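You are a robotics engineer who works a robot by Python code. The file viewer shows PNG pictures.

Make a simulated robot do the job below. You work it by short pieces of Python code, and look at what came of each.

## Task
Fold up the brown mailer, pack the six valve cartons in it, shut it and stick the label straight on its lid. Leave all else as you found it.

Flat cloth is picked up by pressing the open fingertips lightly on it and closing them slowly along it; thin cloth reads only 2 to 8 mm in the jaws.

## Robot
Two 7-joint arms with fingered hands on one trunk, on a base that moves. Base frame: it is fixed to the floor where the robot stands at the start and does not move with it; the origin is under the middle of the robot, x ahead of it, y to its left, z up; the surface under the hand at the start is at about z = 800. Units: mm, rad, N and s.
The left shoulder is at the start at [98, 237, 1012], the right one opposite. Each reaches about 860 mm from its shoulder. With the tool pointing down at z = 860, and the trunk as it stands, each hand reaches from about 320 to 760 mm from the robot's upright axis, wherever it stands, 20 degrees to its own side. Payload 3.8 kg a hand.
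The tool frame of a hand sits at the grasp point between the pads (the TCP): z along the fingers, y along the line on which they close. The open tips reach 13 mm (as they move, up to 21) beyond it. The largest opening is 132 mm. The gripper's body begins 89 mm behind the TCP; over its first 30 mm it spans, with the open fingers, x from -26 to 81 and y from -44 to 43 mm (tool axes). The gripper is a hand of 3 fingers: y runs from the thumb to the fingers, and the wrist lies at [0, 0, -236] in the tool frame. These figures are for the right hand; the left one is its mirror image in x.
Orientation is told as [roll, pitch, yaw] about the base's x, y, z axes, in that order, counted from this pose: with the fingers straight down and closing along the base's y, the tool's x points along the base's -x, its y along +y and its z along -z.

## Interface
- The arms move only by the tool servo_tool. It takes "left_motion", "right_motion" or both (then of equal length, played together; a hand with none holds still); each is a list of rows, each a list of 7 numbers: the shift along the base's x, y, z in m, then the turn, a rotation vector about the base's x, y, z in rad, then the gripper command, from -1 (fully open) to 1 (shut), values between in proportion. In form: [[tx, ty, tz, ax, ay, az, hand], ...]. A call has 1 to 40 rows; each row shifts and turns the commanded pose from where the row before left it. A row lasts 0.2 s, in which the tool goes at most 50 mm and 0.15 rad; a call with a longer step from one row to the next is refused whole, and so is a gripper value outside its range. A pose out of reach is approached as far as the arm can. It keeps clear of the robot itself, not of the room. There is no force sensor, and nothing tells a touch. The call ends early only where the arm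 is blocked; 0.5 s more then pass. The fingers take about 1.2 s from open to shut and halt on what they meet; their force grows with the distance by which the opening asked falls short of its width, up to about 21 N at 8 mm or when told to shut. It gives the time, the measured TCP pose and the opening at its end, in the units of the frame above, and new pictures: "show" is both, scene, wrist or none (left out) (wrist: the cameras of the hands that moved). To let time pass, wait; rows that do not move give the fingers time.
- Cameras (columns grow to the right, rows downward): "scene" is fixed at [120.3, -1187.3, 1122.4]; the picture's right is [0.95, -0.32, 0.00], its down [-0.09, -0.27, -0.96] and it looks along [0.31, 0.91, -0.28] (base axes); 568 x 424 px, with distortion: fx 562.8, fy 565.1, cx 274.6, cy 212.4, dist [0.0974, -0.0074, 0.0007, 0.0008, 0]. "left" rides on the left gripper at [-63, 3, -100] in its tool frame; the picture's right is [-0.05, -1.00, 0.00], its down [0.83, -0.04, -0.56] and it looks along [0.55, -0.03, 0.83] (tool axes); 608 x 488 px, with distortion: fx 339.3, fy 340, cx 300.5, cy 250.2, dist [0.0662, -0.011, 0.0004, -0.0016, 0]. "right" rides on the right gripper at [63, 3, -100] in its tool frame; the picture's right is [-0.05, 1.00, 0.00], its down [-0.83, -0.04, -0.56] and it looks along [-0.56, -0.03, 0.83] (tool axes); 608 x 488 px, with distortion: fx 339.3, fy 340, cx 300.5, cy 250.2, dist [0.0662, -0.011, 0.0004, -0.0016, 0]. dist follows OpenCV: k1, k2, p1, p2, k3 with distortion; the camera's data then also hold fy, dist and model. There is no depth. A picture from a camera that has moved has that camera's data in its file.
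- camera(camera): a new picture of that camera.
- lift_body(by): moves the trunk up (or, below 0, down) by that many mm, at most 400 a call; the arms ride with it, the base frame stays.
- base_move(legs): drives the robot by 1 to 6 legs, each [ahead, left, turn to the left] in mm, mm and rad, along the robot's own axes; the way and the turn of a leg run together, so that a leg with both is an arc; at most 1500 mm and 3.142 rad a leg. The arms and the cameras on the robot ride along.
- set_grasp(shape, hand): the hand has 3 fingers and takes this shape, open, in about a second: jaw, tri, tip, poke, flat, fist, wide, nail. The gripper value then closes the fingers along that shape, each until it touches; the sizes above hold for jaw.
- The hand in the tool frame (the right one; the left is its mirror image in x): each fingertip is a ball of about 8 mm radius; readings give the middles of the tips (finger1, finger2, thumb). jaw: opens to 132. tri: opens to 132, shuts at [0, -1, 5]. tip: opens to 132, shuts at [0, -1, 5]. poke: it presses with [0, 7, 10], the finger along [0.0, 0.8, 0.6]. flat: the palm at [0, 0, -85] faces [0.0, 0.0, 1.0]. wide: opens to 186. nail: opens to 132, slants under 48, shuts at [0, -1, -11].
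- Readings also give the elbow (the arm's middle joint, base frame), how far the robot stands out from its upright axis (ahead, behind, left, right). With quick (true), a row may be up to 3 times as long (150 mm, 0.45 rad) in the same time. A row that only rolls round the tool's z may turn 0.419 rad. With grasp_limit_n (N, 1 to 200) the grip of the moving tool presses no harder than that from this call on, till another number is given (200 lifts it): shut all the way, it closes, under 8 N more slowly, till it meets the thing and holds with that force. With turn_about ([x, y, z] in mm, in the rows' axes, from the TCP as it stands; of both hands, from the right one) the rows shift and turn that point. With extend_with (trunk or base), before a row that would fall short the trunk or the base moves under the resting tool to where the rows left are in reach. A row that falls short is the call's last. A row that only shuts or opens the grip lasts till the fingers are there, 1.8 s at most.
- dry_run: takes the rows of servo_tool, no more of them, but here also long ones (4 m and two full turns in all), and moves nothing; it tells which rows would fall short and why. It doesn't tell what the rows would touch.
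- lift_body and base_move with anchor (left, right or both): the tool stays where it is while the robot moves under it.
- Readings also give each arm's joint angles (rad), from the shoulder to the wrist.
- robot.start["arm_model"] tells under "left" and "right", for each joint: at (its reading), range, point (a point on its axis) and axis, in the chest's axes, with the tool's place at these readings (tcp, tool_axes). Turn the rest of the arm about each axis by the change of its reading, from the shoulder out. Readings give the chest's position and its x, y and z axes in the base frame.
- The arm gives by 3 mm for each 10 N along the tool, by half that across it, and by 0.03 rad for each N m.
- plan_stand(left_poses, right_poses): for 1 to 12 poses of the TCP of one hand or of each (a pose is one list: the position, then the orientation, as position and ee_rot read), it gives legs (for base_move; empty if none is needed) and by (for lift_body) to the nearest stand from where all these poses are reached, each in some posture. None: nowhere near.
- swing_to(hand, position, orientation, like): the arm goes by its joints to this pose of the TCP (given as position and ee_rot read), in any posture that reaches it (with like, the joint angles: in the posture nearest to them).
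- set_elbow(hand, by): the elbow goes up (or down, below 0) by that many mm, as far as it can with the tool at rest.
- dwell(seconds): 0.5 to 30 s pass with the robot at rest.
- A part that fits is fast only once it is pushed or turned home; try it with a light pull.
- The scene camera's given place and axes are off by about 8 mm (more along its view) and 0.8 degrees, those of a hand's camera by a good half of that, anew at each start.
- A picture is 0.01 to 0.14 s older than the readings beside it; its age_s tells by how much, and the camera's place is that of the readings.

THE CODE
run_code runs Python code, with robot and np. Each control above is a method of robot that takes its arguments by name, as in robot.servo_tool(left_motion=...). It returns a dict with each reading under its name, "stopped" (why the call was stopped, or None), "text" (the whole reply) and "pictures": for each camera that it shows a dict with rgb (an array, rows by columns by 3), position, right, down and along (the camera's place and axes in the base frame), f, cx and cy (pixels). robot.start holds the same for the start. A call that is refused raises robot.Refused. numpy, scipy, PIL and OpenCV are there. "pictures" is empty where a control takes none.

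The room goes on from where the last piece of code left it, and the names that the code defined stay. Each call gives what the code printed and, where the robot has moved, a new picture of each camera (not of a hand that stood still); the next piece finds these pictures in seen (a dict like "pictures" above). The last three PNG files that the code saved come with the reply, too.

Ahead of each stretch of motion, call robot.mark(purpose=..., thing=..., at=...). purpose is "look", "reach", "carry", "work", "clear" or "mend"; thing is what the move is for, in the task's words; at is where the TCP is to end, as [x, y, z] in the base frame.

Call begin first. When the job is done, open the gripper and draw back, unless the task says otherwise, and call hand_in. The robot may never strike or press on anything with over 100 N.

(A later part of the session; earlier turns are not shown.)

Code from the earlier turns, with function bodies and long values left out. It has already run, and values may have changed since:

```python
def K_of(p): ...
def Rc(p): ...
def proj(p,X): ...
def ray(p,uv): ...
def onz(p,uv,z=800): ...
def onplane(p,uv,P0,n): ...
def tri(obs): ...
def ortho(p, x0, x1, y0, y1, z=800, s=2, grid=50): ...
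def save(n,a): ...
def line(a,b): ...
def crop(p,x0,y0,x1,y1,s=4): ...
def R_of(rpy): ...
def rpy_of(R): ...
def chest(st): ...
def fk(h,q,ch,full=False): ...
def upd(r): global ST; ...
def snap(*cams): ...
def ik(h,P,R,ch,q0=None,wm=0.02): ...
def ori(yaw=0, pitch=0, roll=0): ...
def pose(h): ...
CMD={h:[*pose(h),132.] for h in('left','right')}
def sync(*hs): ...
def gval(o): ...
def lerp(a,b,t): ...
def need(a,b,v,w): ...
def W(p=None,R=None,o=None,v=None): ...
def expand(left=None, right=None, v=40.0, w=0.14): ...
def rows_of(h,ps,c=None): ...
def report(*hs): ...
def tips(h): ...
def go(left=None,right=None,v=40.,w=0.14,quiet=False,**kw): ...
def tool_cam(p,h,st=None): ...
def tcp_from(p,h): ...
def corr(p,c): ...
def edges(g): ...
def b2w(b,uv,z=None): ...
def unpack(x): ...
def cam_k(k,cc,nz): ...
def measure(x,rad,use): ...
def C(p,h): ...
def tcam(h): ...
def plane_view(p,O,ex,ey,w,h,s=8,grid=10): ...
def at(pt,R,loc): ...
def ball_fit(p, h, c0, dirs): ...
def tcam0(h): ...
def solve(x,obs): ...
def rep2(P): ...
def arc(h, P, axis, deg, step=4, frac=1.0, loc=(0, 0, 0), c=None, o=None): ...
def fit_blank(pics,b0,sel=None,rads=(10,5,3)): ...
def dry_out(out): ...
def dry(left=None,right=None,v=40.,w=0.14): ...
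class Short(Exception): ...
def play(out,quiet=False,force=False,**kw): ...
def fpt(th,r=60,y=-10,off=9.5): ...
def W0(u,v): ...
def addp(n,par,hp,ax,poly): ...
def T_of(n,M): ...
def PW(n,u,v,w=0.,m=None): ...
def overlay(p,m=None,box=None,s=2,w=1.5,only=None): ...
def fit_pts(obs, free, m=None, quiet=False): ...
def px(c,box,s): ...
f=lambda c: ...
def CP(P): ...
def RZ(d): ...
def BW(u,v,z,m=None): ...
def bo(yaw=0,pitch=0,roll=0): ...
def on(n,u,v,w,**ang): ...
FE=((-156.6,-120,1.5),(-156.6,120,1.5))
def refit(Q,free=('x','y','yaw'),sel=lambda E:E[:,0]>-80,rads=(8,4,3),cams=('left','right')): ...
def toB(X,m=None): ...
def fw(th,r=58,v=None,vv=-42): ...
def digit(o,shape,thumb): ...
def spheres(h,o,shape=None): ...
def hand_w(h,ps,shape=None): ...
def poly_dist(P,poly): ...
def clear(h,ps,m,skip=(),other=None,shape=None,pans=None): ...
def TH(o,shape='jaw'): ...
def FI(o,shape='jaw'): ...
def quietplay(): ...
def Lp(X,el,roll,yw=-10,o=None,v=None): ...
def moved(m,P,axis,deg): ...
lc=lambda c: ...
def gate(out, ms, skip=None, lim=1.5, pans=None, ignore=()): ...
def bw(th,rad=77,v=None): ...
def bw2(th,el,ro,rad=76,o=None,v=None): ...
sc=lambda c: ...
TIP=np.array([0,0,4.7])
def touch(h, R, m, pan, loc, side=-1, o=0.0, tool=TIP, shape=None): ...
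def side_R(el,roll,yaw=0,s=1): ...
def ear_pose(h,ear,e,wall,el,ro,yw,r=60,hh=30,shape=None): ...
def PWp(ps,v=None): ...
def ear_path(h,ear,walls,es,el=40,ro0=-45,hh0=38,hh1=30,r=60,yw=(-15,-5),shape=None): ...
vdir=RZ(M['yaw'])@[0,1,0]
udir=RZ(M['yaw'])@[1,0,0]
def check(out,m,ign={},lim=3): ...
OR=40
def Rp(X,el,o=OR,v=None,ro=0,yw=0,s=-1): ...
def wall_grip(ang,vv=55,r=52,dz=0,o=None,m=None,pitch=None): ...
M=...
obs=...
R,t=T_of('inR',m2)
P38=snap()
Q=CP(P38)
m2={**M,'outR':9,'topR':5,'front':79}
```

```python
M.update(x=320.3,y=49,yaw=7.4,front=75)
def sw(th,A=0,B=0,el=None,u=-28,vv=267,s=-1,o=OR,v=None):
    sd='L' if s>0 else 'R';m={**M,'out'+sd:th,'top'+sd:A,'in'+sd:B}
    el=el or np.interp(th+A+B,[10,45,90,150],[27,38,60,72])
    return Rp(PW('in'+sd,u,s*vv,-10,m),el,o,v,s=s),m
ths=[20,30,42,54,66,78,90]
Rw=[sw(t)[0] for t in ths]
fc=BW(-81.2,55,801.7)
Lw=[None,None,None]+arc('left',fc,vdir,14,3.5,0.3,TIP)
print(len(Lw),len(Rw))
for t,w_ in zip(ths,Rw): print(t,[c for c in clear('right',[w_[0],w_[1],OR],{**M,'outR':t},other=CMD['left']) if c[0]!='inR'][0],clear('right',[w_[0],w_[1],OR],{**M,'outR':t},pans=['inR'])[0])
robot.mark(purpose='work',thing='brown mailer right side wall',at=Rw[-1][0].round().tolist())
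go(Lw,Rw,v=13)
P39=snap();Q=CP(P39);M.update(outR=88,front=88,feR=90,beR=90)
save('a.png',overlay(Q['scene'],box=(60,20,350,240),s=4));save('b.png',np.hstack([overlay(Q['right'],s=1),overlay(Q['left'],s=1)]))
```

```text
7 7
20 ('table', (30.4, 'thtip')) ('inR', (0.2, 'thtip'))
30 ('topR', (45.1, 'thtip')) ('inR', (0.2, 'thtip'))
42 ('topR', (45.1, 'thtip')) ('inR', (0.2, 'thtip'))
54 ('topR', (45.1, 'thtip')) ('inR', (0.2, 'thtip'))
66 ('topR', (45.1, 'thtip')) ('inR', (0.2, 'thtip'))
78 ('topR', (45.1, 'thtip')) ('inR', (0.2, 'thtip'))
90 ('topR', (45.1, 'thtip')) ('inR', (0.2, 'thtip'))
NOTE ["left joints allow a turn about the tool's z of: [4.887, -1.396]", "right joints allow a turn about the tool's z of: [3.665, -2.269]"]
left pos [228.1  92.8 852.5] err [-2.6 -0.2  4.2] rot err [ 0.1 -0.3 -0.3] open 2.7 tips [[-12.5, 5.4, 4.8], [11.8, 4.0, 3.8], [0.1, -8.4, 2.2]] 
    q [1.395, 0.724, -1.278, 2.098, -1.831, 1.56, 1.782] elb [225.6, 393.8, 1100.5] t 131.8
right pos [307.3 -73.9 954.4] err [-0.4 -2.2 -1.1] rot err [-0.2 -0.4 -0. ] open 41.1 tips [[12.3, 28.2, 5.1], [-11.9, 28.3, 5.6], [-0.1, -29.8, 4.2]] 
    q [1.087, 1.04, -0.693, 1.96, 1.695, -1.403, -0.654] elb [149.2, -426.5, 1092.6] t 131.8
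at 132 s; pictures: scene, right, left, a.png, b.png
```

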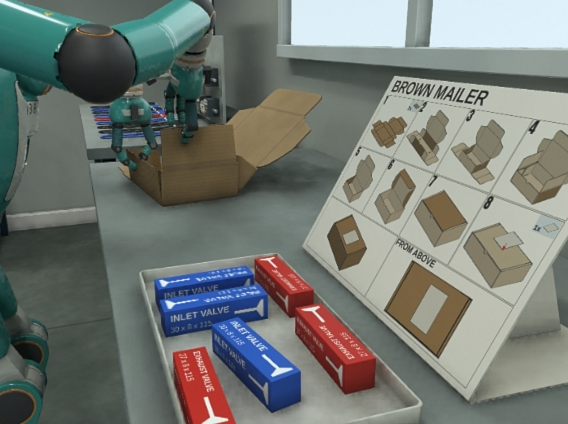

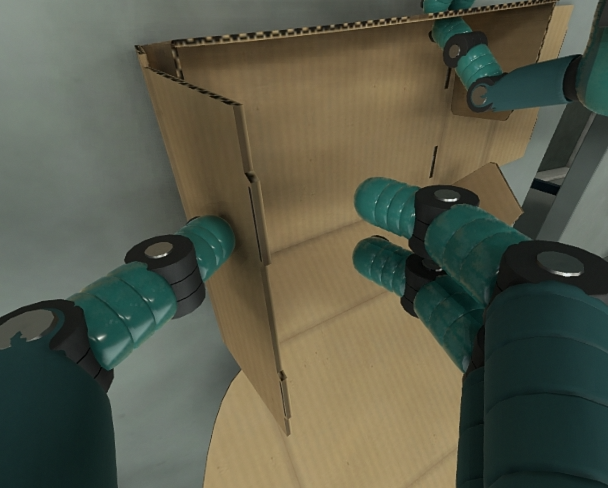

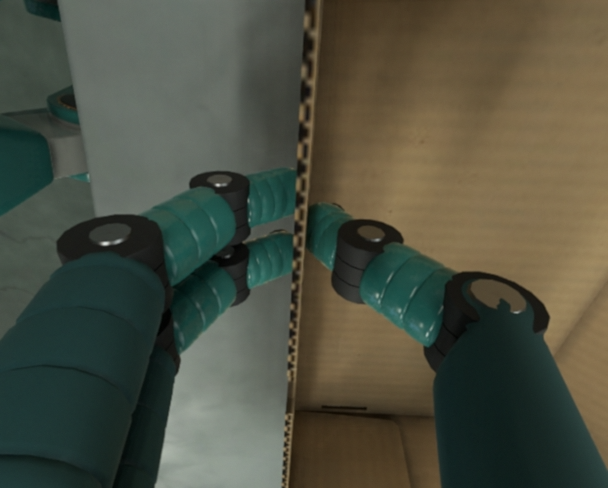

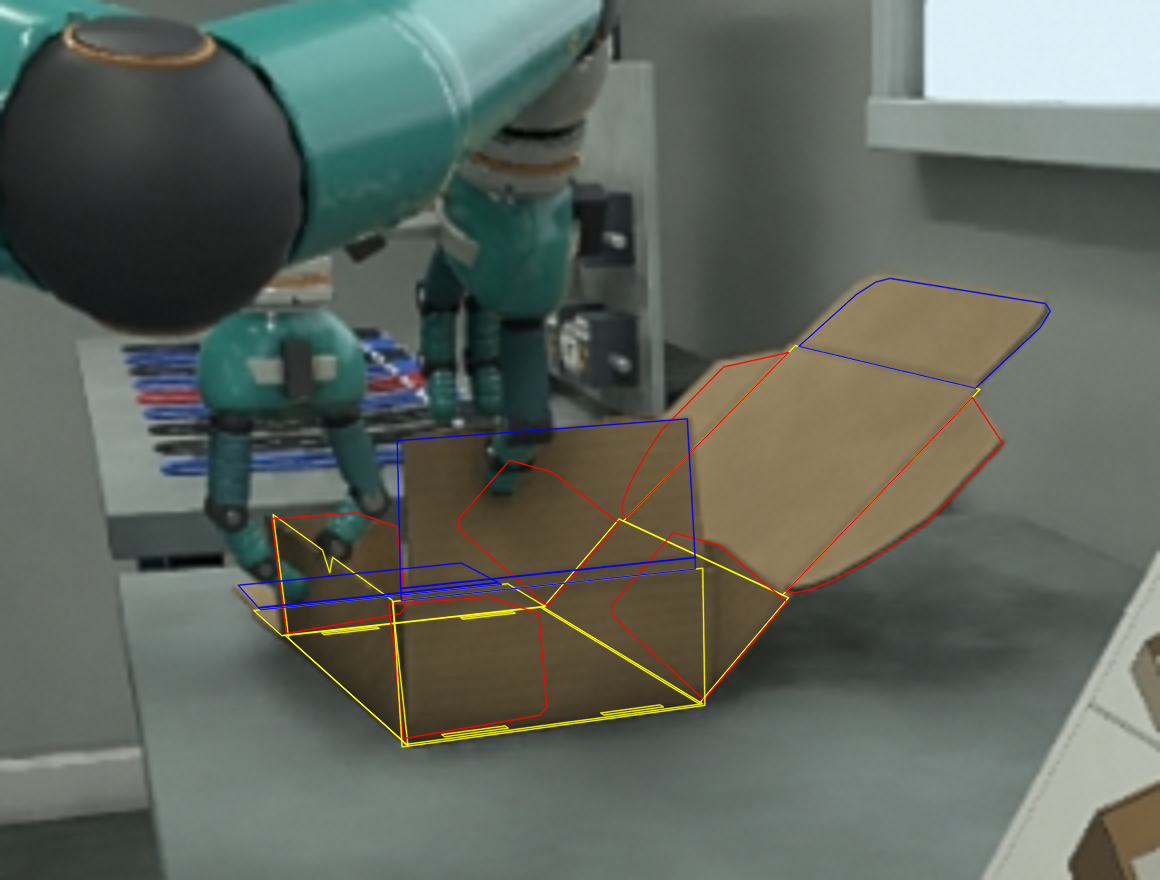

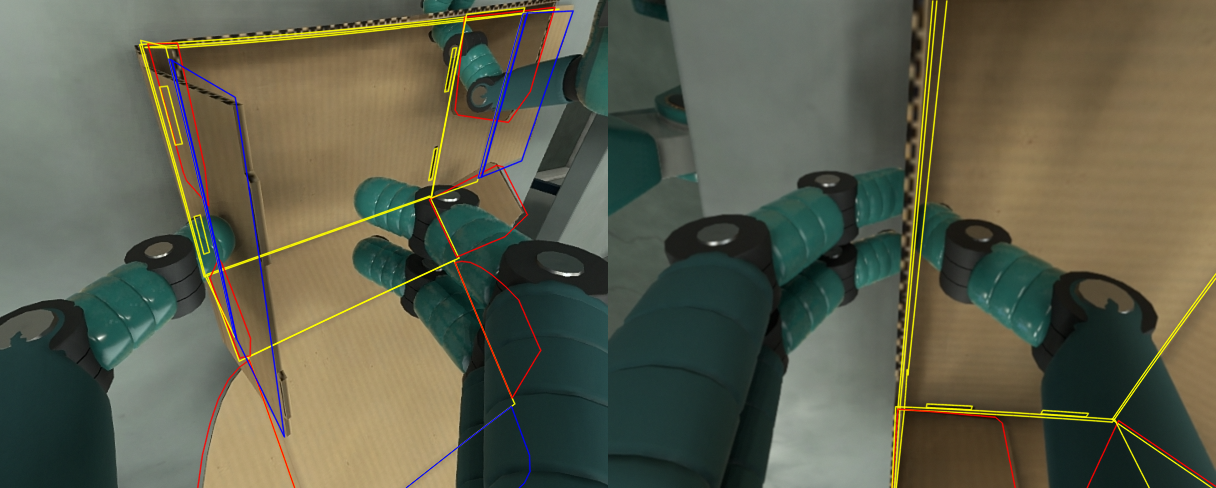

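```python
obs=[(Q['right'],'inR',(-75.8,-286,-1.5),(235,105)),(Q['right'],'inR',(75.8,-286,-1.5),(287,435)),(Q['right'],'outR',(-83,-206.8,-1.5),(135,46)),(Q['right'],'front',(-156.6,-128.5,1.5),(176,47)),(Q['right'],'floor',(43.2,124.5,1.5),(434,162)),
(Q['left'],'floor',(-43.2,-124.5,1.5),(344,407.5)),(Q['left'],'front',*FE,(318,10)),(Q['left'],'front',*FE,(299,300)),(Q['scene'],'outR',(-83,-131.2,-1.5),sc((407,745))),(Q['scene'],'outR',(83,-131.2,-1.5),sc((704,706))),(Q['scene'],'wingR',(286.5,-185.7,1.5),sc((1002,441)))]
M=fit_pts(obs,['x','y','yaw','front','outR','topR','back'],M)
Rw=[sw(90,a)[0] for a in(4,16,28,40,52,62)]
Lw=arc('left',BW(-81.2,55,801.7),vdir,90-M['front']+1.5,6,0.3,TIP)
out=expand(Lw,Rw,v=8)
print(min(dict(clear('right',r,M,other=out['left'][-1]))['other'] for r in out['right']))
robot.mark(purpose='work',thing='brown mailer right inner wall',at=Rw[-1][0].round().tolist())
play(out)
P40=snap();Q=CP(P40);M.update(outR=90,front=90,topR=55,inR=5,beR=110)
save('a.png',overlay(Q['scene'],box=(60,20,350,240),s=4));save('b.png',np.hstack([overlay(Q['right'],s=1),overlay(Q['left'],s=1)]))
```

```text
{'x': 320.0, 'y': 50.2, 'yaw': 8.2, 'front': 86.7, 'outR': 81.6, 'topR': 14.6, 'back': 44.1} res [-0.4 -1.1 -0.1 -0.9  0.4  7.4 -0.4 -0.   0.1  0.3 -1.1 -1.4 -0.2  0.2 -0.1  0.8  0.9 -0.2 -0.1  0.1]
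(39.2, 'f12/palm')
NOTE ["left joints allow a turn about the tool's z of: [4.712, -1.396]", "right joints allow a turn about the tool's z of: [3.491, -2.443]"]
left pos [232.2  93.2 853.1] err [-2.1 -0.3  4.8] rot err [-0.   0.1 -0.1] open 2.2 tips [[-12.5, 5.4, 4.8], [11.8, 4.0, 3.8], [0.5, -8.8, 2.2]] 
    q [1.384, 0.726, -1.271, 2.061, -1.801, 1.548, 1.744] elb [223.6, 394.3, 1101.2] t 134.4
right pos [301.5 -12.5 926. ] err [ 1.2 -2.9 -1.2] rot err [-0.4 -0.4  0. ] open 39.2 tips [[12.3, 28.2, 5.1], [-11.9, 28.3, 5.6], [-0.1, -28.9, 4.5]] 
    q [1.267, 0.824, -0.908, 1.943, 1.487, -1.504, -0.414] elb [201.5, -359.7, 1094.5] t 134.4
at 134 s; pictures: scene, right, left, a.png, b.png
```

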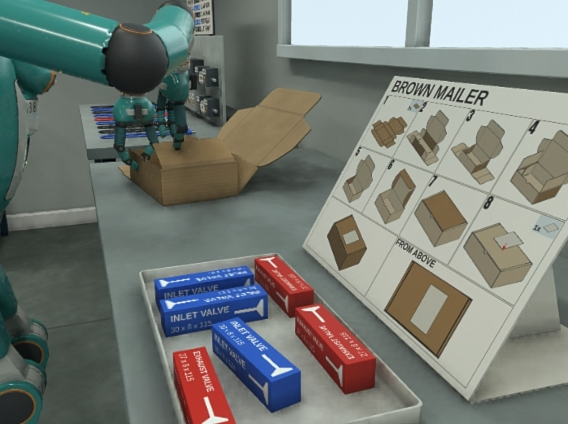

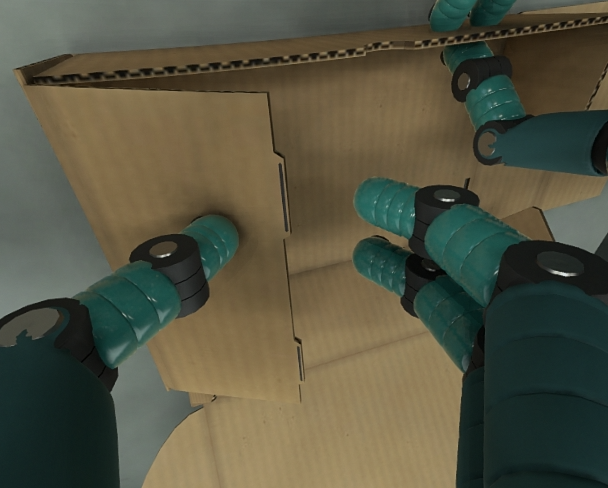

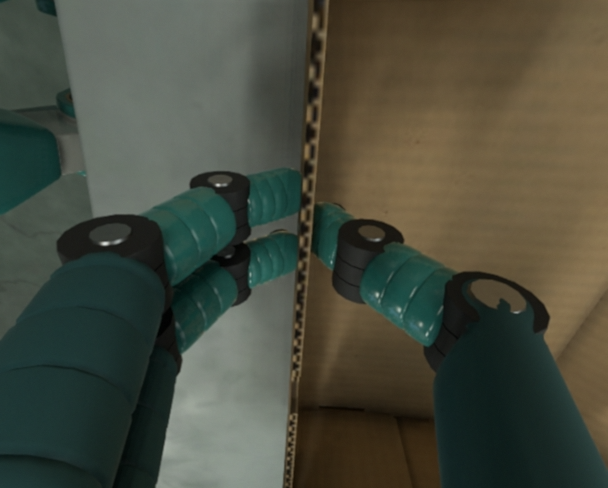

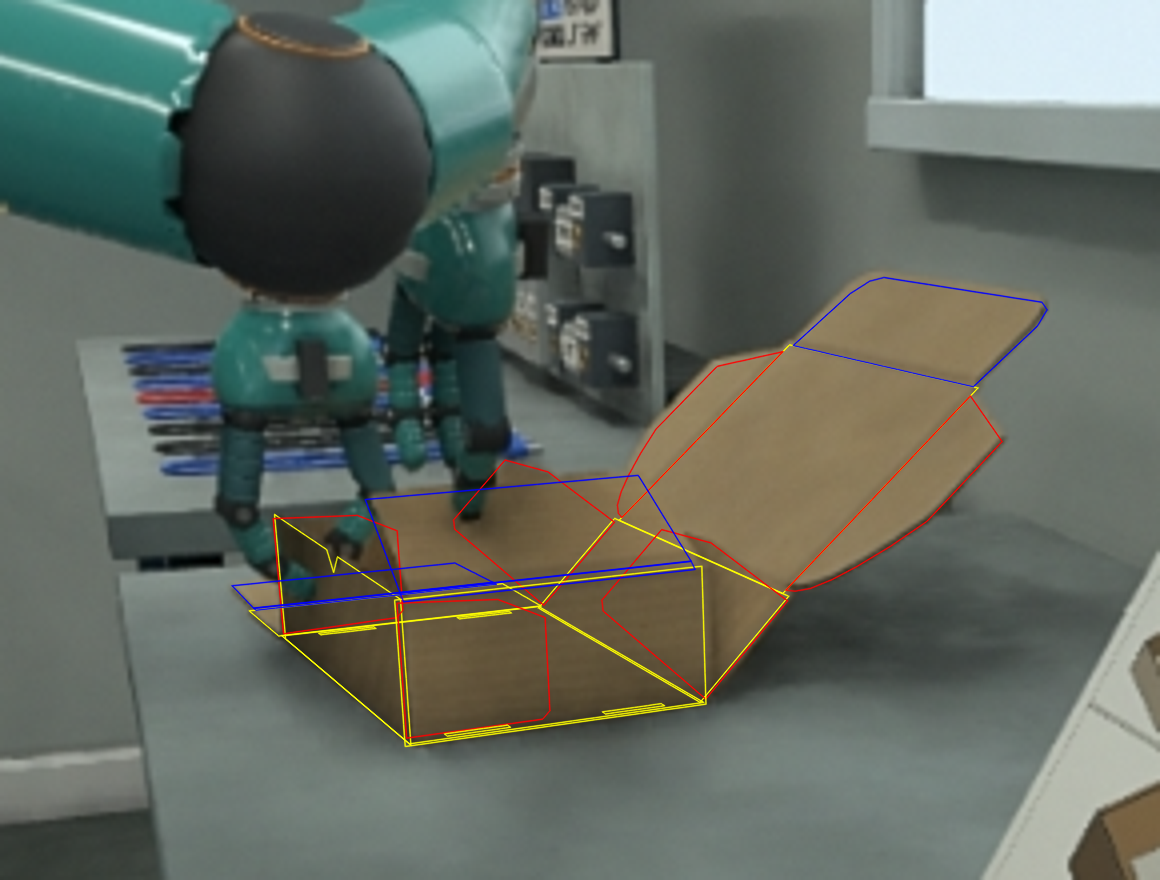

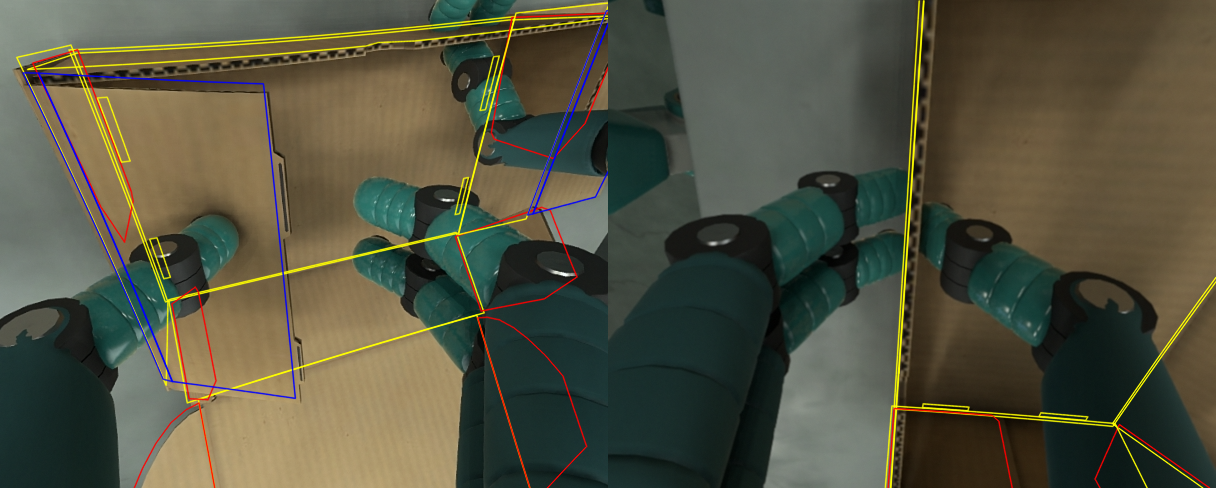

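```python
obs=[(Q['right'],'inR',(-75.8,-286,-1.5),(267,94)),(Q['right'],'inR',(75.8,-286,-1.5),(300,402)),(Q['right'],'outR',(-83,-206.8,-1.5),(14,70)),(Q['right'],'outR',(83,-206.8,-1.5),(166,389)),(Q['right'],'wingR',(157.7,-120.8,1.5),(215,398)),
(Q['left'],'front',*FE,(327,10)),(Q['left'],'front',*FE,(305,300)),(Q['scene'],'outR',(-83,-131.2,-1.5),sc((409,745))),(Q['scene'],'outR',(83,-131.2,-1.5),sc((707,704))),(Q['scene'],'wingR',(286.5,-185.7,1.5),sc((1004,438))),(Q['scene'],'inR',(75.8,-286,-1.5),sc((639,476)))]
M=fit_pts(obs,['x','y','yaw','front','outR','topR','inR','back'],M)
def straddle(h,fold,rho=52,d=52,out=90,u=0,sq=0,split=0.55):
    s=1 if h=='left' else -1;sd='L' if s>0 else 'R'
    m={**M,'out'+sd:out,'top'+sd:min(fold*split,90),'in'+sd:fold-min(fold*split,90)}
    a=PW('out'+sd,u,s*(206.8-d),-9.8,m);f=PW('in'+sd,u,s*(213+rho),-9.8,m)
    dv=toB(f)-toB(a);sep=np.hypot(dv[1],dv[2]);el=90-np.degrees(np.arctan2(dv[2],-s*dv[1]));o=max(sep-17.3-sq,0)
    R=side_R(el,0,0,s);return [at((a+f)/2,R,(TH(o)+FI(o))/2),R,o],m,el
for fold in(60,80,100,120,140,160,170,180):
    ps,m,el=straddle('right',fold);print(fold,round(el),round(ps[2]),toB(ps[0]).round(),clear('right',ps,{**m,'back':90,'beR':90},other=CMD['left'])[:4])
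for fold,rho,d in((52,56,4),(55,54,25)):
    ps,m,el=straddle('right',fold,rho,d,u=-10);print(fold,round(el),round(ps[2]),toB(ps[0]).round(),clear('right',ps,m,other=CMD['left'])[:4])
save('b.png',np.hstack([overlay(Q['right'],s=1),crop(Q['right'],120,330,242,428,5)[:488]]))
```

```text
{'x': 320.6, 'y': 59.7, 'yaw': 8.8, 'front': 91.0, 'outR': 84.2, 'topR': 65.6, 'inR': 1.2, 'back': 43.2} res [-1.   0.2 -0.9 -1.1  0.9  0.1  0.6 -1.2 -0.7  0.2  0.1 -0.1 -0.2 -0.5 -0.3 -1.  -1.   0.9  0.5 -0.8]
60 30 89 [  -0. -118.   74.] [('inR', (-0.4, 'f1tip')), ('outR', (0.4, 'thtip')), ('feR', (3.8, 'thtip')), ('beR', (3.9, 'thtip'))]
80 40 81 [  -0. -112.   66.] [('inR', (-0.4, 'f1tip')), ('outR', (0.4, 'thtip')), ('feR', (3.7, 'thtip')), ('beR', (3.8, 'thtip'))]
100 50 71 [  -0. -110.   57.] [('inR', (-0.3, 'f1tip')), ('outR', (0.3, 'thtip')), ('feR', (3.7, 'thtip')), ('beR', (3.8, 'thtip'))]
120 60 58 [  -0. -110.   48.] [('inR', (-0.3, 'f1tip')), ('outR', (0.2, 'thtip')), ('feR', (3.6, 'thtip')), ('beR', (3.7, 'thtip'))]
140 71 43 [   0. -114.   40.] [('inR', (-0.2, 'f1tip')), ('outR', (0.2, 'thtip')), ('feR', (3.5, 'thtip')), ('beR', (3.6, 'thtip'))]
160 81 26 [  -0. -120.   33.] [('inR', (-0.1, 'f1tip')), ('outR', (0.1, 'thtip')), ('feR', (3.4, 'thtip')), ('beR', (3.6, 'thtip'))]
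170 86 17 [  -0. -124.   31.] [('inR', (-0.1, 'f1tip')), ('outR', (0.0, 'thtip')), ('feR', (3.4, 'thtip')), ('beR', (3.5, 'thtip'))]
180 90 8 [  -0. -128.   30.] [('outR', (-0.0, 'thtip')), ('inR', (-0.0, 'f1tip')), ('feR', (3.4, 'thtip')), ('beR', (3.5, 'thtip'))]
52 45 55 [ -10. -119.  103.] [('inR', (-0.5, 'f1tip')), ('outR', (0.4, 'thtip')), ('topR', (1.0, 'thtip')), ('feR', (7.3, 'thtip'))]
55 37 69 [ -10. -119.   90.] [('inR', (-0.5, 'f1tip')), ('outR', (0.4, 'thtip')), ('feR', (3.1, 'thtip')), ('topR', (16.9, 'thtip'))]
at 134 s; pictures: b.png
```

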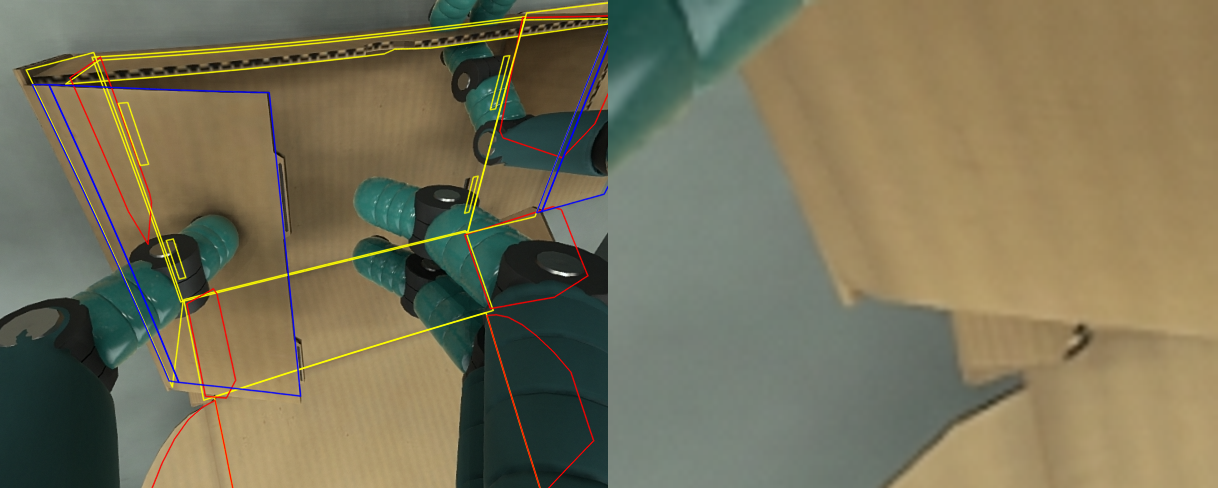

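```python
import inspect
P41=CP(snap())
M.update(x=320.0,y=50.5,yaw=8.2,outR=89)
save('a.png',overlay(P41['right'],s=2))
save('b.png',overlay(P41['left'],s=2))
save('c.png',overlay(P41['scene'],box=(60,20,360,220),s=4))
report()
```

```text
left pos [232.2  93.2 853.1] err [-2.1 -0.3  4.8] rot err [-0.   0.1 -0.1] open 2.2 tips [[-12.5, 5.4, 4.8], [11.8, 4.0, 3.8], [0.5, -8.8, 2.2]] 
    q [1.384, 0.726, -1.271, 2.061, -1.801, 1.548, 1.744] elb [223.6, 394.3, 1101.2] t 134.4
right pos [301.5 -12.5 926. ] err [ 1.2 -2.9 -1.2] rot err [-0.4 -0.4  0. ] open 39.2 tips [[12.3, 28.2, 5.1], [-11.9, 28.3, 5.6], [-0.1, -28.9, 4.5]] 
    q [1.267, 0.824, -0.908, 1.943, 1.487, -1.504, -0.414] elb [201.5, -359.7, 1094.5] t 134.4
at 134 s; pictures: a.png, b.png, c.png
```

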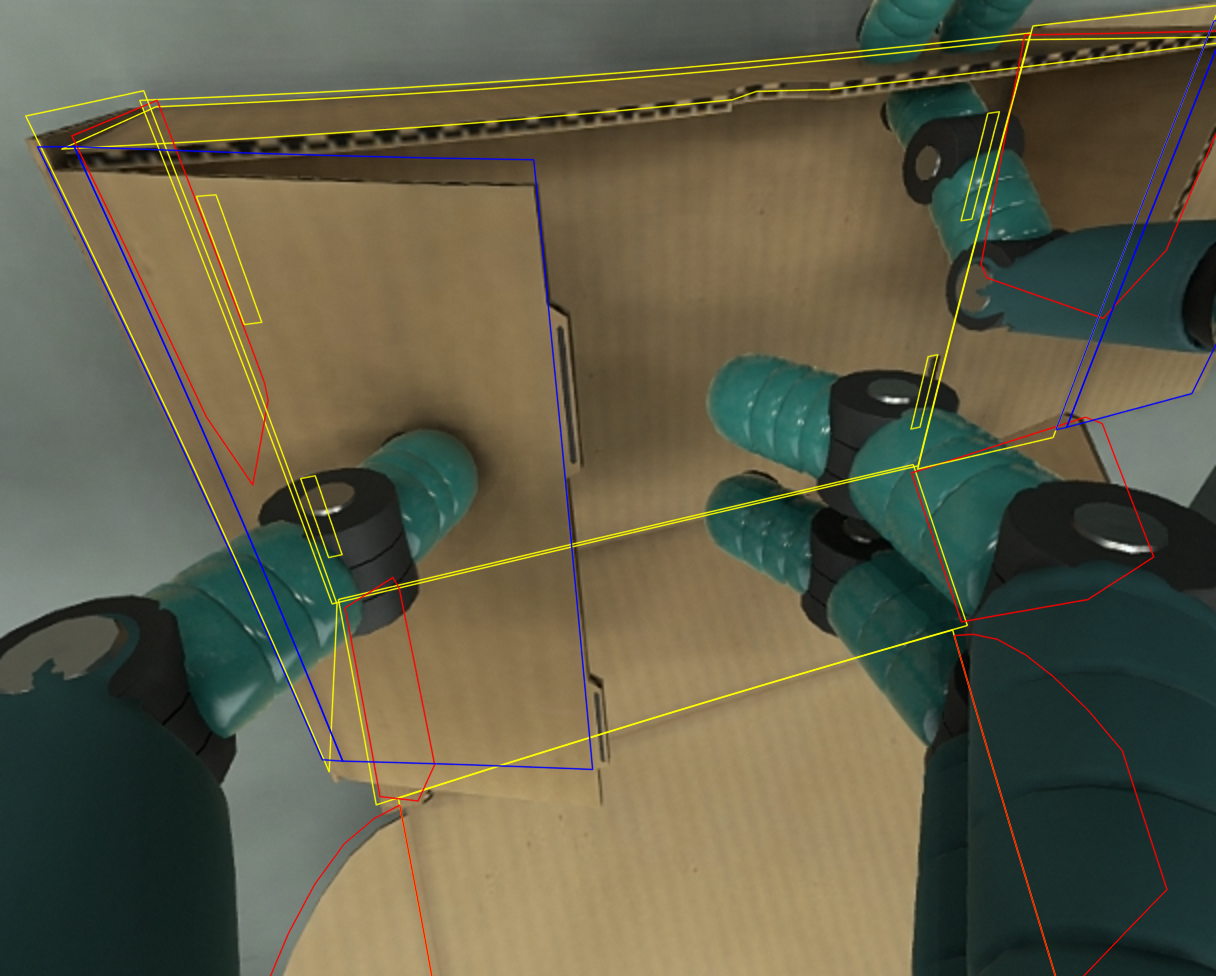

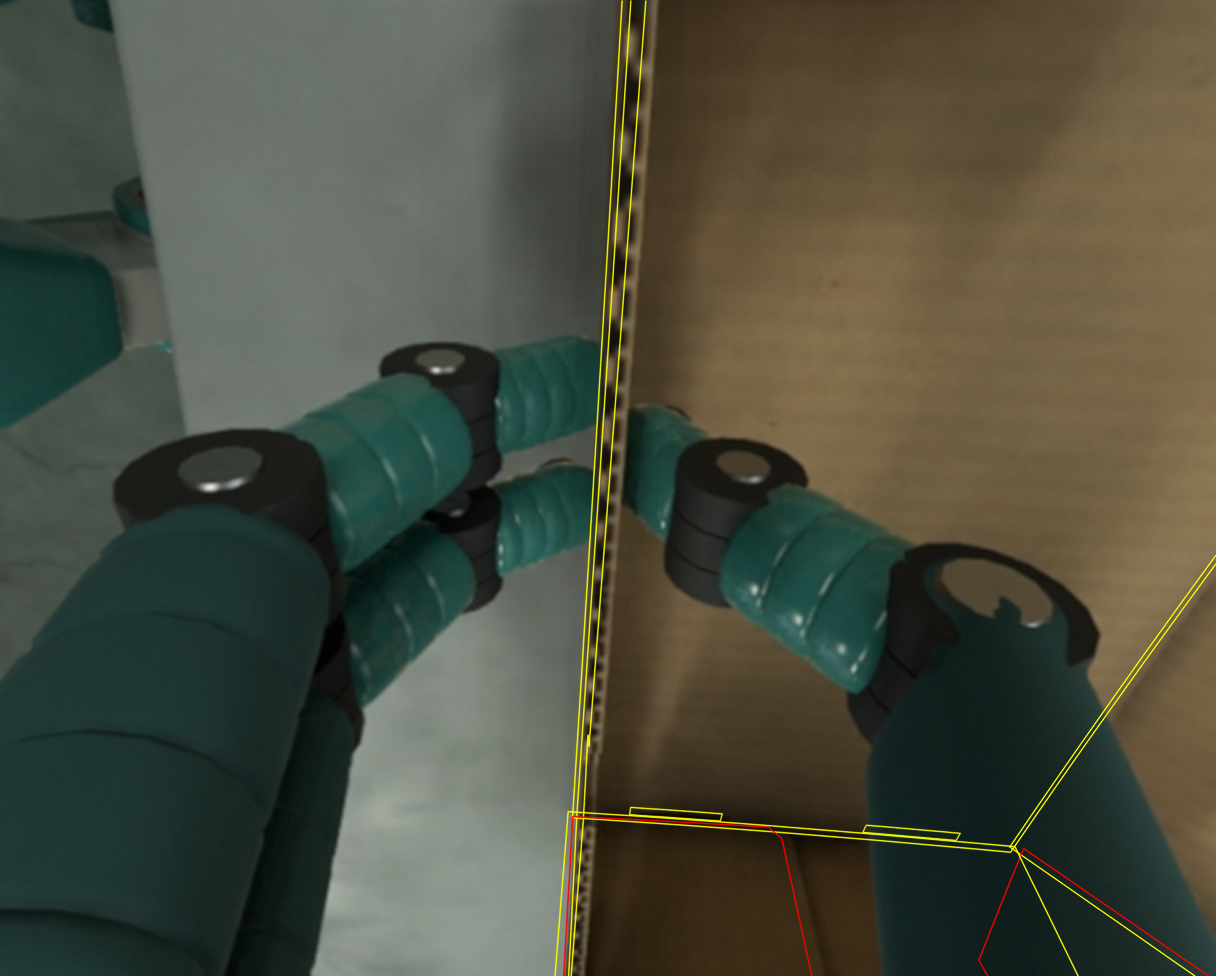

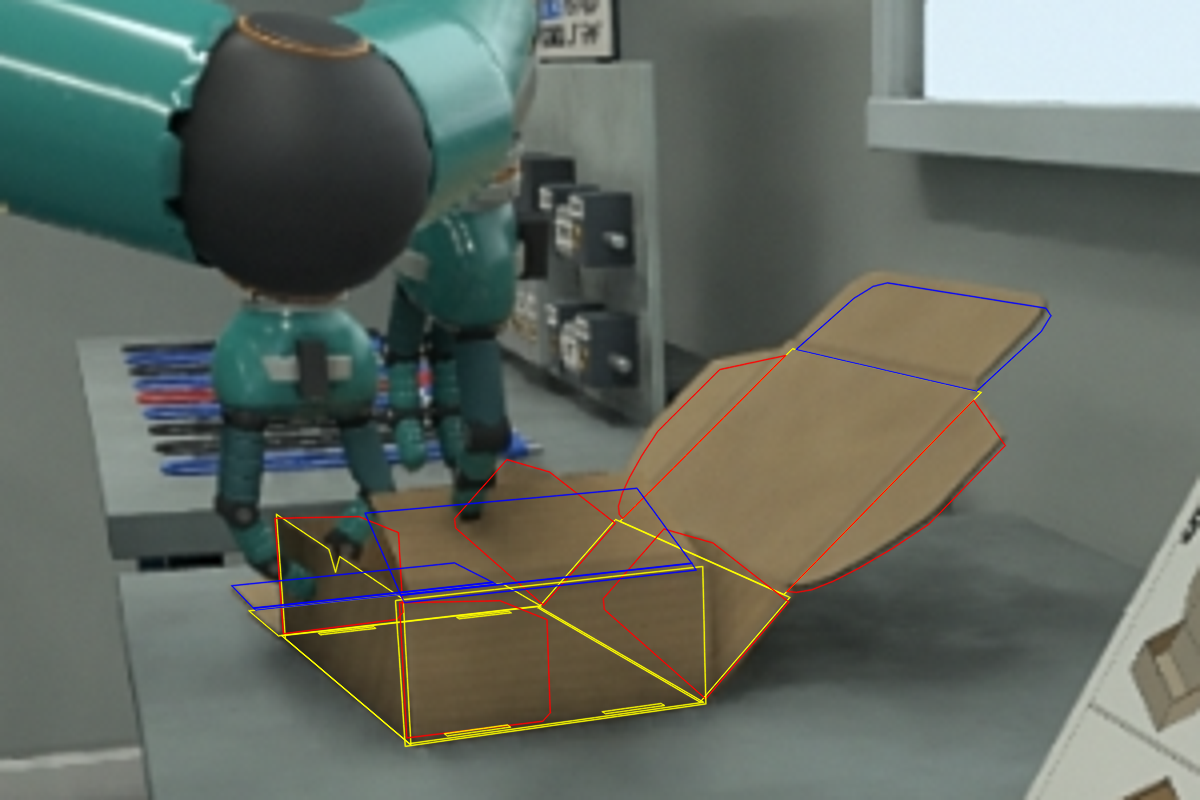

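```python
r,l,s_=P41['right'],P41['left'],P41['scene']
h2=lambda c:(np.array(c,float)+0.5)/2-0.5
obs=[(r,'inR',(-75.8,-286,-1.5),h2((535,186))),(r,'inR',(75.8,-286,-1.5),h2((600,805))),
 (r,'outR',(83,-206.8,-1.5),h2((333,778))),(r,'outR',(-83,-206.8,-1.5),h2((28,140))),
 (r,'front',(-156.6,-100,0),(-156.6,100,0),h2((300,141))),(r,'front',(-156.6,-100,0),(-156.6,100,0),h2((600,111))),(r,'front',(-156.6,-100,0),(-156.6,100,0),h2((1100,54))),
 (l,'front',(-156.6,-100,0),(-156.6,100,0),h2((638,100))),(l,'front',(-156.6,-100,0),(-156.6,100,0),h2((598,650))),(l,'front',(-156.6,-100,0),(-156.6,100,0),h2((580,950))),
 (l,'floor',(-80,-128,1.5),(80,-128,1.5),h2((800,830))),
 (s_,'outR',(-83,-131.2,-1.5),sc((407,744))),(s_,'outR',(83,-131.2,-1.5),sc((706,704))),(s_,'outR',(83,-206.8,-1.5),sc((704,567))),(s_,'outR',(-83,-206.8,-1.5),sc((399,600))),
 (s_,'inR',(-75.8,-286,-1.5),sc((372,492))),
 (r,'back',(156.5,-100,1.5),(156.5,100,1.5),h2((700,717))),
 ]
m=fit_pts(obs,['x','y','yaw','front','outR','topR','inR','back'])
save('a.png',overlay(r,m,s=2));save('b.png',overlay(l,m,s=2));save('c.png',overlay(s_,m,box=(60,20,360,220),s=4))
```

```text
{'x': 322.0, 'y': 51.3, 'yaw': 8.6, 'front': 90.9, 'outR': 90.6, 'topR': 59.1, 'inR': 1.2, 'back': 52.8} res [-0.3  1.  -1.  -0.5 -0.4 -0.4  0.9 -1.1 -0.5 -2.  -0.9  0.8  0.1  1.4  0.8  1.3  0.6  1.4 -0.1  0.8 -0.4  0.6 -0.1 -0.7  1.1  3.1]
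at 134 s; pictures: a.png, b.png, c.png
```

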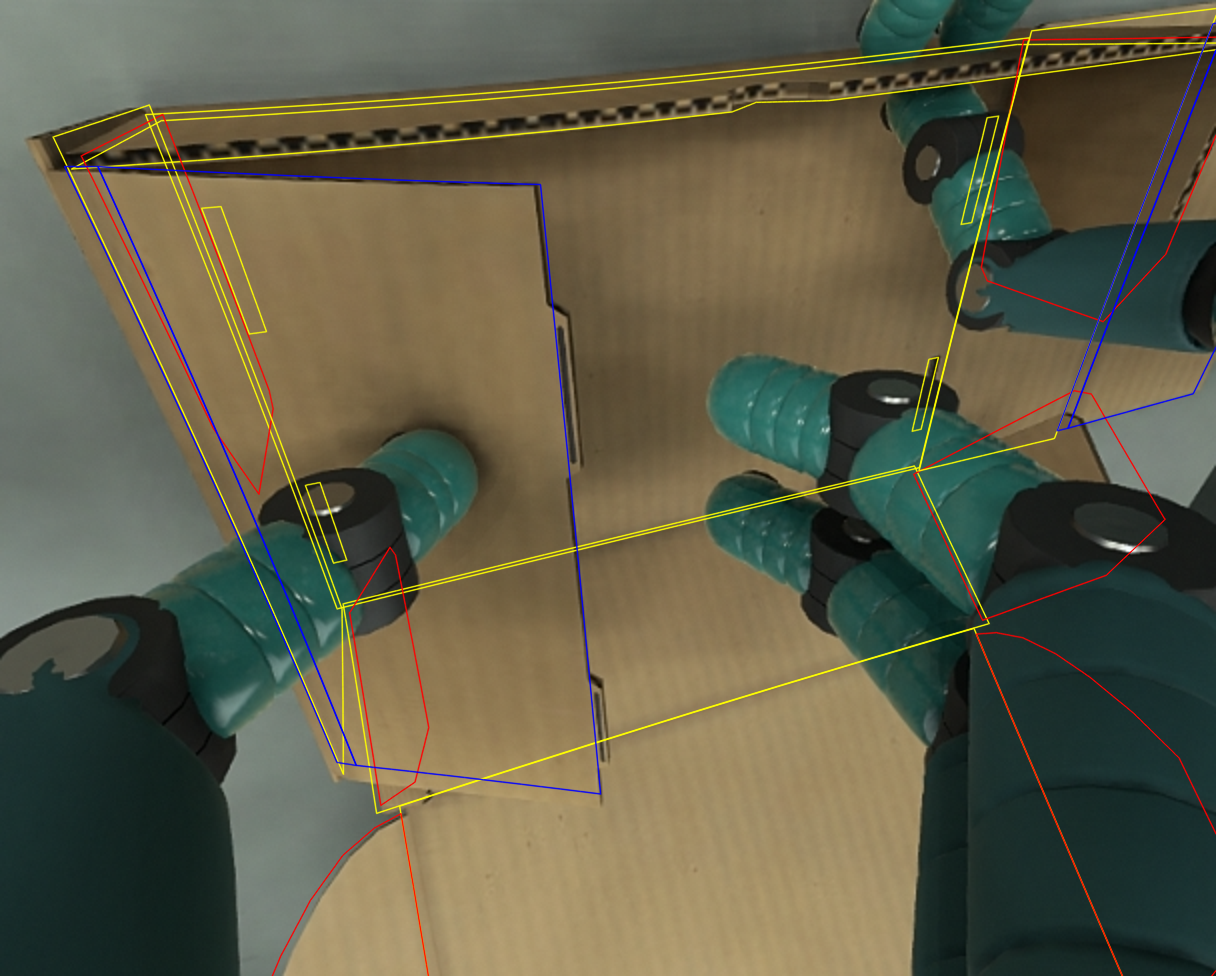

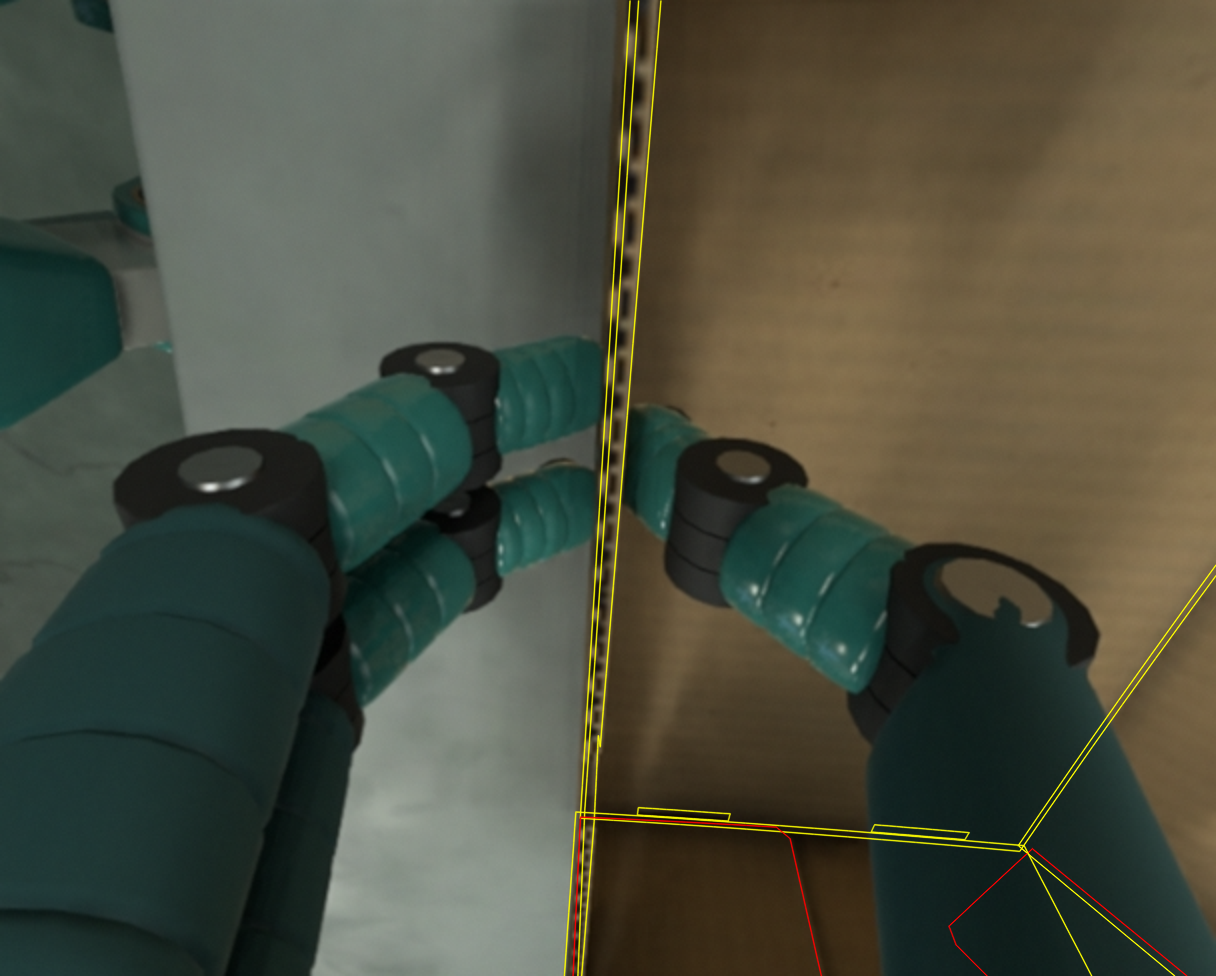

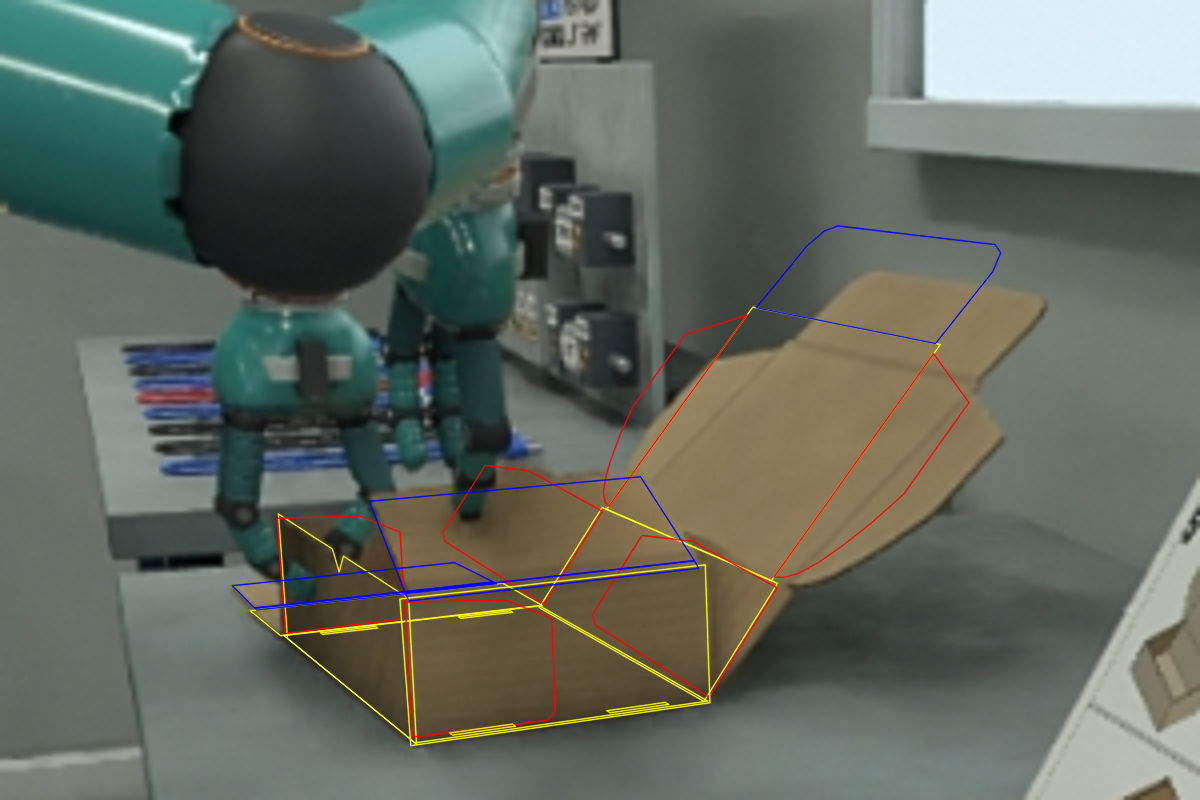

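```python
M.update({k:m[k] for k in('x','y','yaw','front','outR','topR','inR')});M['back']=43.5
print(clear('right',[pose('right')[0],pose('right')[1],39.2],M)[:4])
mm={**M,'outR':90,'topR':56,'inR':0}
W1=Rp(PW('inR',-18,-(213+30),-10,mm),42,40)
ps2,m2,e2=straddle('right',52,56,4,u=-10);ps3,m3,e3=straddle('right',55,54,25,u=-10);ps4,m4,e4=straddle('right',60,u=-10)
for ps in (list(W1[:3]),ps2,ps3,ps4): print(toB(ps[0]).round(0),round(ps[2]),clear('right',ps,{**M,'outR':90,'topR':33,'inR':25},other=CMD['left'])[:4])
print(e2,e3,e4)
print(dry(right=[W1,PWp(ps2),PWp(ps3),PWp(ps4)]))
for f in (60,80,100,120,140,160,180):
    ps,m_,el=straddle('right',f,u=-10);print(f,toB(ps[0]).round(0),round(ps[2]),round(el),clear('right',ps,{**m_,'back':90,'beR':90})[:5])
```

```text
[('inR', (0.3, 'thtip')), ('topR', (41.3, 'thtip')), ('outR', (47.4, 'thtip')), ('feR', (50.5, 'thtip'))]
[-18. -90. 130.] 40 [('inR', (-1.2, 'thtip')), ('topR', (19.1, 'th2')), ('outR', (25.0, 'th2')), ('feR', (32.0, 'th2'))]
[ -10. -119.  103.] 55 [('outR', (0.4, 'thtip')), ('topR', (1.0, 'thtip')), ('inR', (5.7, 'f1tip')), ('feR', (7.2, 'thtip'))]
[ -10. -119.   90.] 69 [('outR', (0.4, 'thtip')), ('inR', (2.6, 'f1tip')), ('feR', (3.1, 'thtip')), ('topR', (16.9, 'thtip'))]
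[ -10. -118.   74.] 89 [('inR', (-2.3, 'f1tip')), ('outR', (0.4, 'thtip')), ('feR', (3.1, 'thtip')), ('floor', (16.2, 'thtip'))]
44.56400869818105 36.61480145199784 30.17529482824716
every row is in reach
True
60 [ -10. -118.   74.] 89 30 [('inR', (-0.4, 'f1tip')), ('outR', (0.4, 'thtip')), ('feR', (3.1, 'thtip')), ('beR', (9.6, 'thtip')), ('floor', (16.2, 'thtip'))]
80 [ -10. -112.   66.] 81 40 [('inR', (-0.4, 'f1tip')), ('outR', (0.4, 'thtip')), ('feR', (3.1, 'thtip')), ('beR', (9.6, 'thtip')), ('floor', (16.3, 'thtip'))]
100 [ -10. -110.   57.] 71 50 [('inR', (-0.3, 'f2tip')), ('outR', (0.3, 'thtip')), ('feR', (3.0, 'thtip')), ('beR', (9.6, 'thtip')), ('floor', (16.3, 'thtip'))]
120 [ -10. -110.   48.] 58 60 [('inR', (-0.3, 'f1tip')), ('outR', (0.2, 'thtip')), ('feR', (2.9, 'thtip')), ('beR', (9.5, 'thtip')), ('floor', (16.3, 'thtip'))]
140 [ -10. -114.   40.] 43 71 [('inR', (-0.2, 'f1tip')), ('outR', (0.2, 'thtip')), ('feR', (2.9, 'thtip')), ('beR', (9.5, 'thtip')), ('floor', (16.3, 'thtip'))]
160 [ -10. -120.   33.] 26 81 [('inR', (-0.1, 'f1tip')), ('outR', (0.1, 'thtip')), ('feR', (2.8, 'thtip')), ('beR', (9.4, 'thtip')), ('floor', (16.3, 'thtip'))]
180 [ -10. -128.   30.] 9 90 [('outR', (0.0, 'thtip')), ('inR', (0.0, 'f2tip')), ('feR', (2.7, 'thtip')), ('beR', (3.7, 'f2tip')), ('floor', (13.3, 'f1tip'))]
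at 134 s; pictures: scene
```

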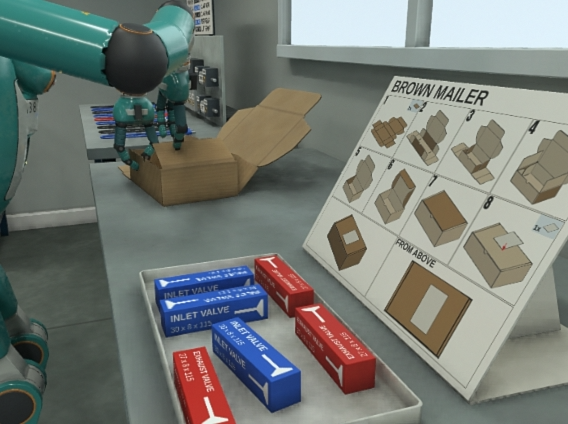

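```python
robot.mark(purpose='work',thing='right side wall of the mailer',at=ps4[0].round().tolist())
go(right=[W1,PWp(ps2,25),PWp(ps3,20),PWp(ps4,20)],v=30)
report('left')
P42=CP(snap())
M.update(outR=90,topR=33,inR=27)
save('a.png',overlay(P42['right'],s=2));save('c.png',overlay(P42['scene'],box=(60,20,360,220),s=4))
```

```text
NOTE ["right joints allow a turn about the tool's z of: [4.712, -1.745]"]
right pos [328.  -69.7 872.7] err [-1.7 -2.8 -1. ] rot err [ 0.   0.  -0.4] open 90.0 tips [[12.2, 58.3, 4.8], [-11.7, 58.5, 5.8], [0.3, -53.3, 3.8]] 
    q [0.726, 0.866, -0.546, 1.595, 1.974, -1.232, -1.292] elb [96.3, -411.8, 990.5] t 136.4
left pos [231.9  93.5 853.1] err [-2.4 -0.   4.8] rot err [-0.   0.1 -0.1] open 1.8 tips [[-12.5, 5.4, 4.8], [11.8, 4.0, 3.8], [0.5, -8.8, 2.2]] 
    q [1.384, 0.728, -1.271, 2.063, -1.801, 1.548, 1.744] elb [225.0, 395.2, 1102.8] t 136.4
at 137 s; pictures: scene, right, a.png, c.png
```

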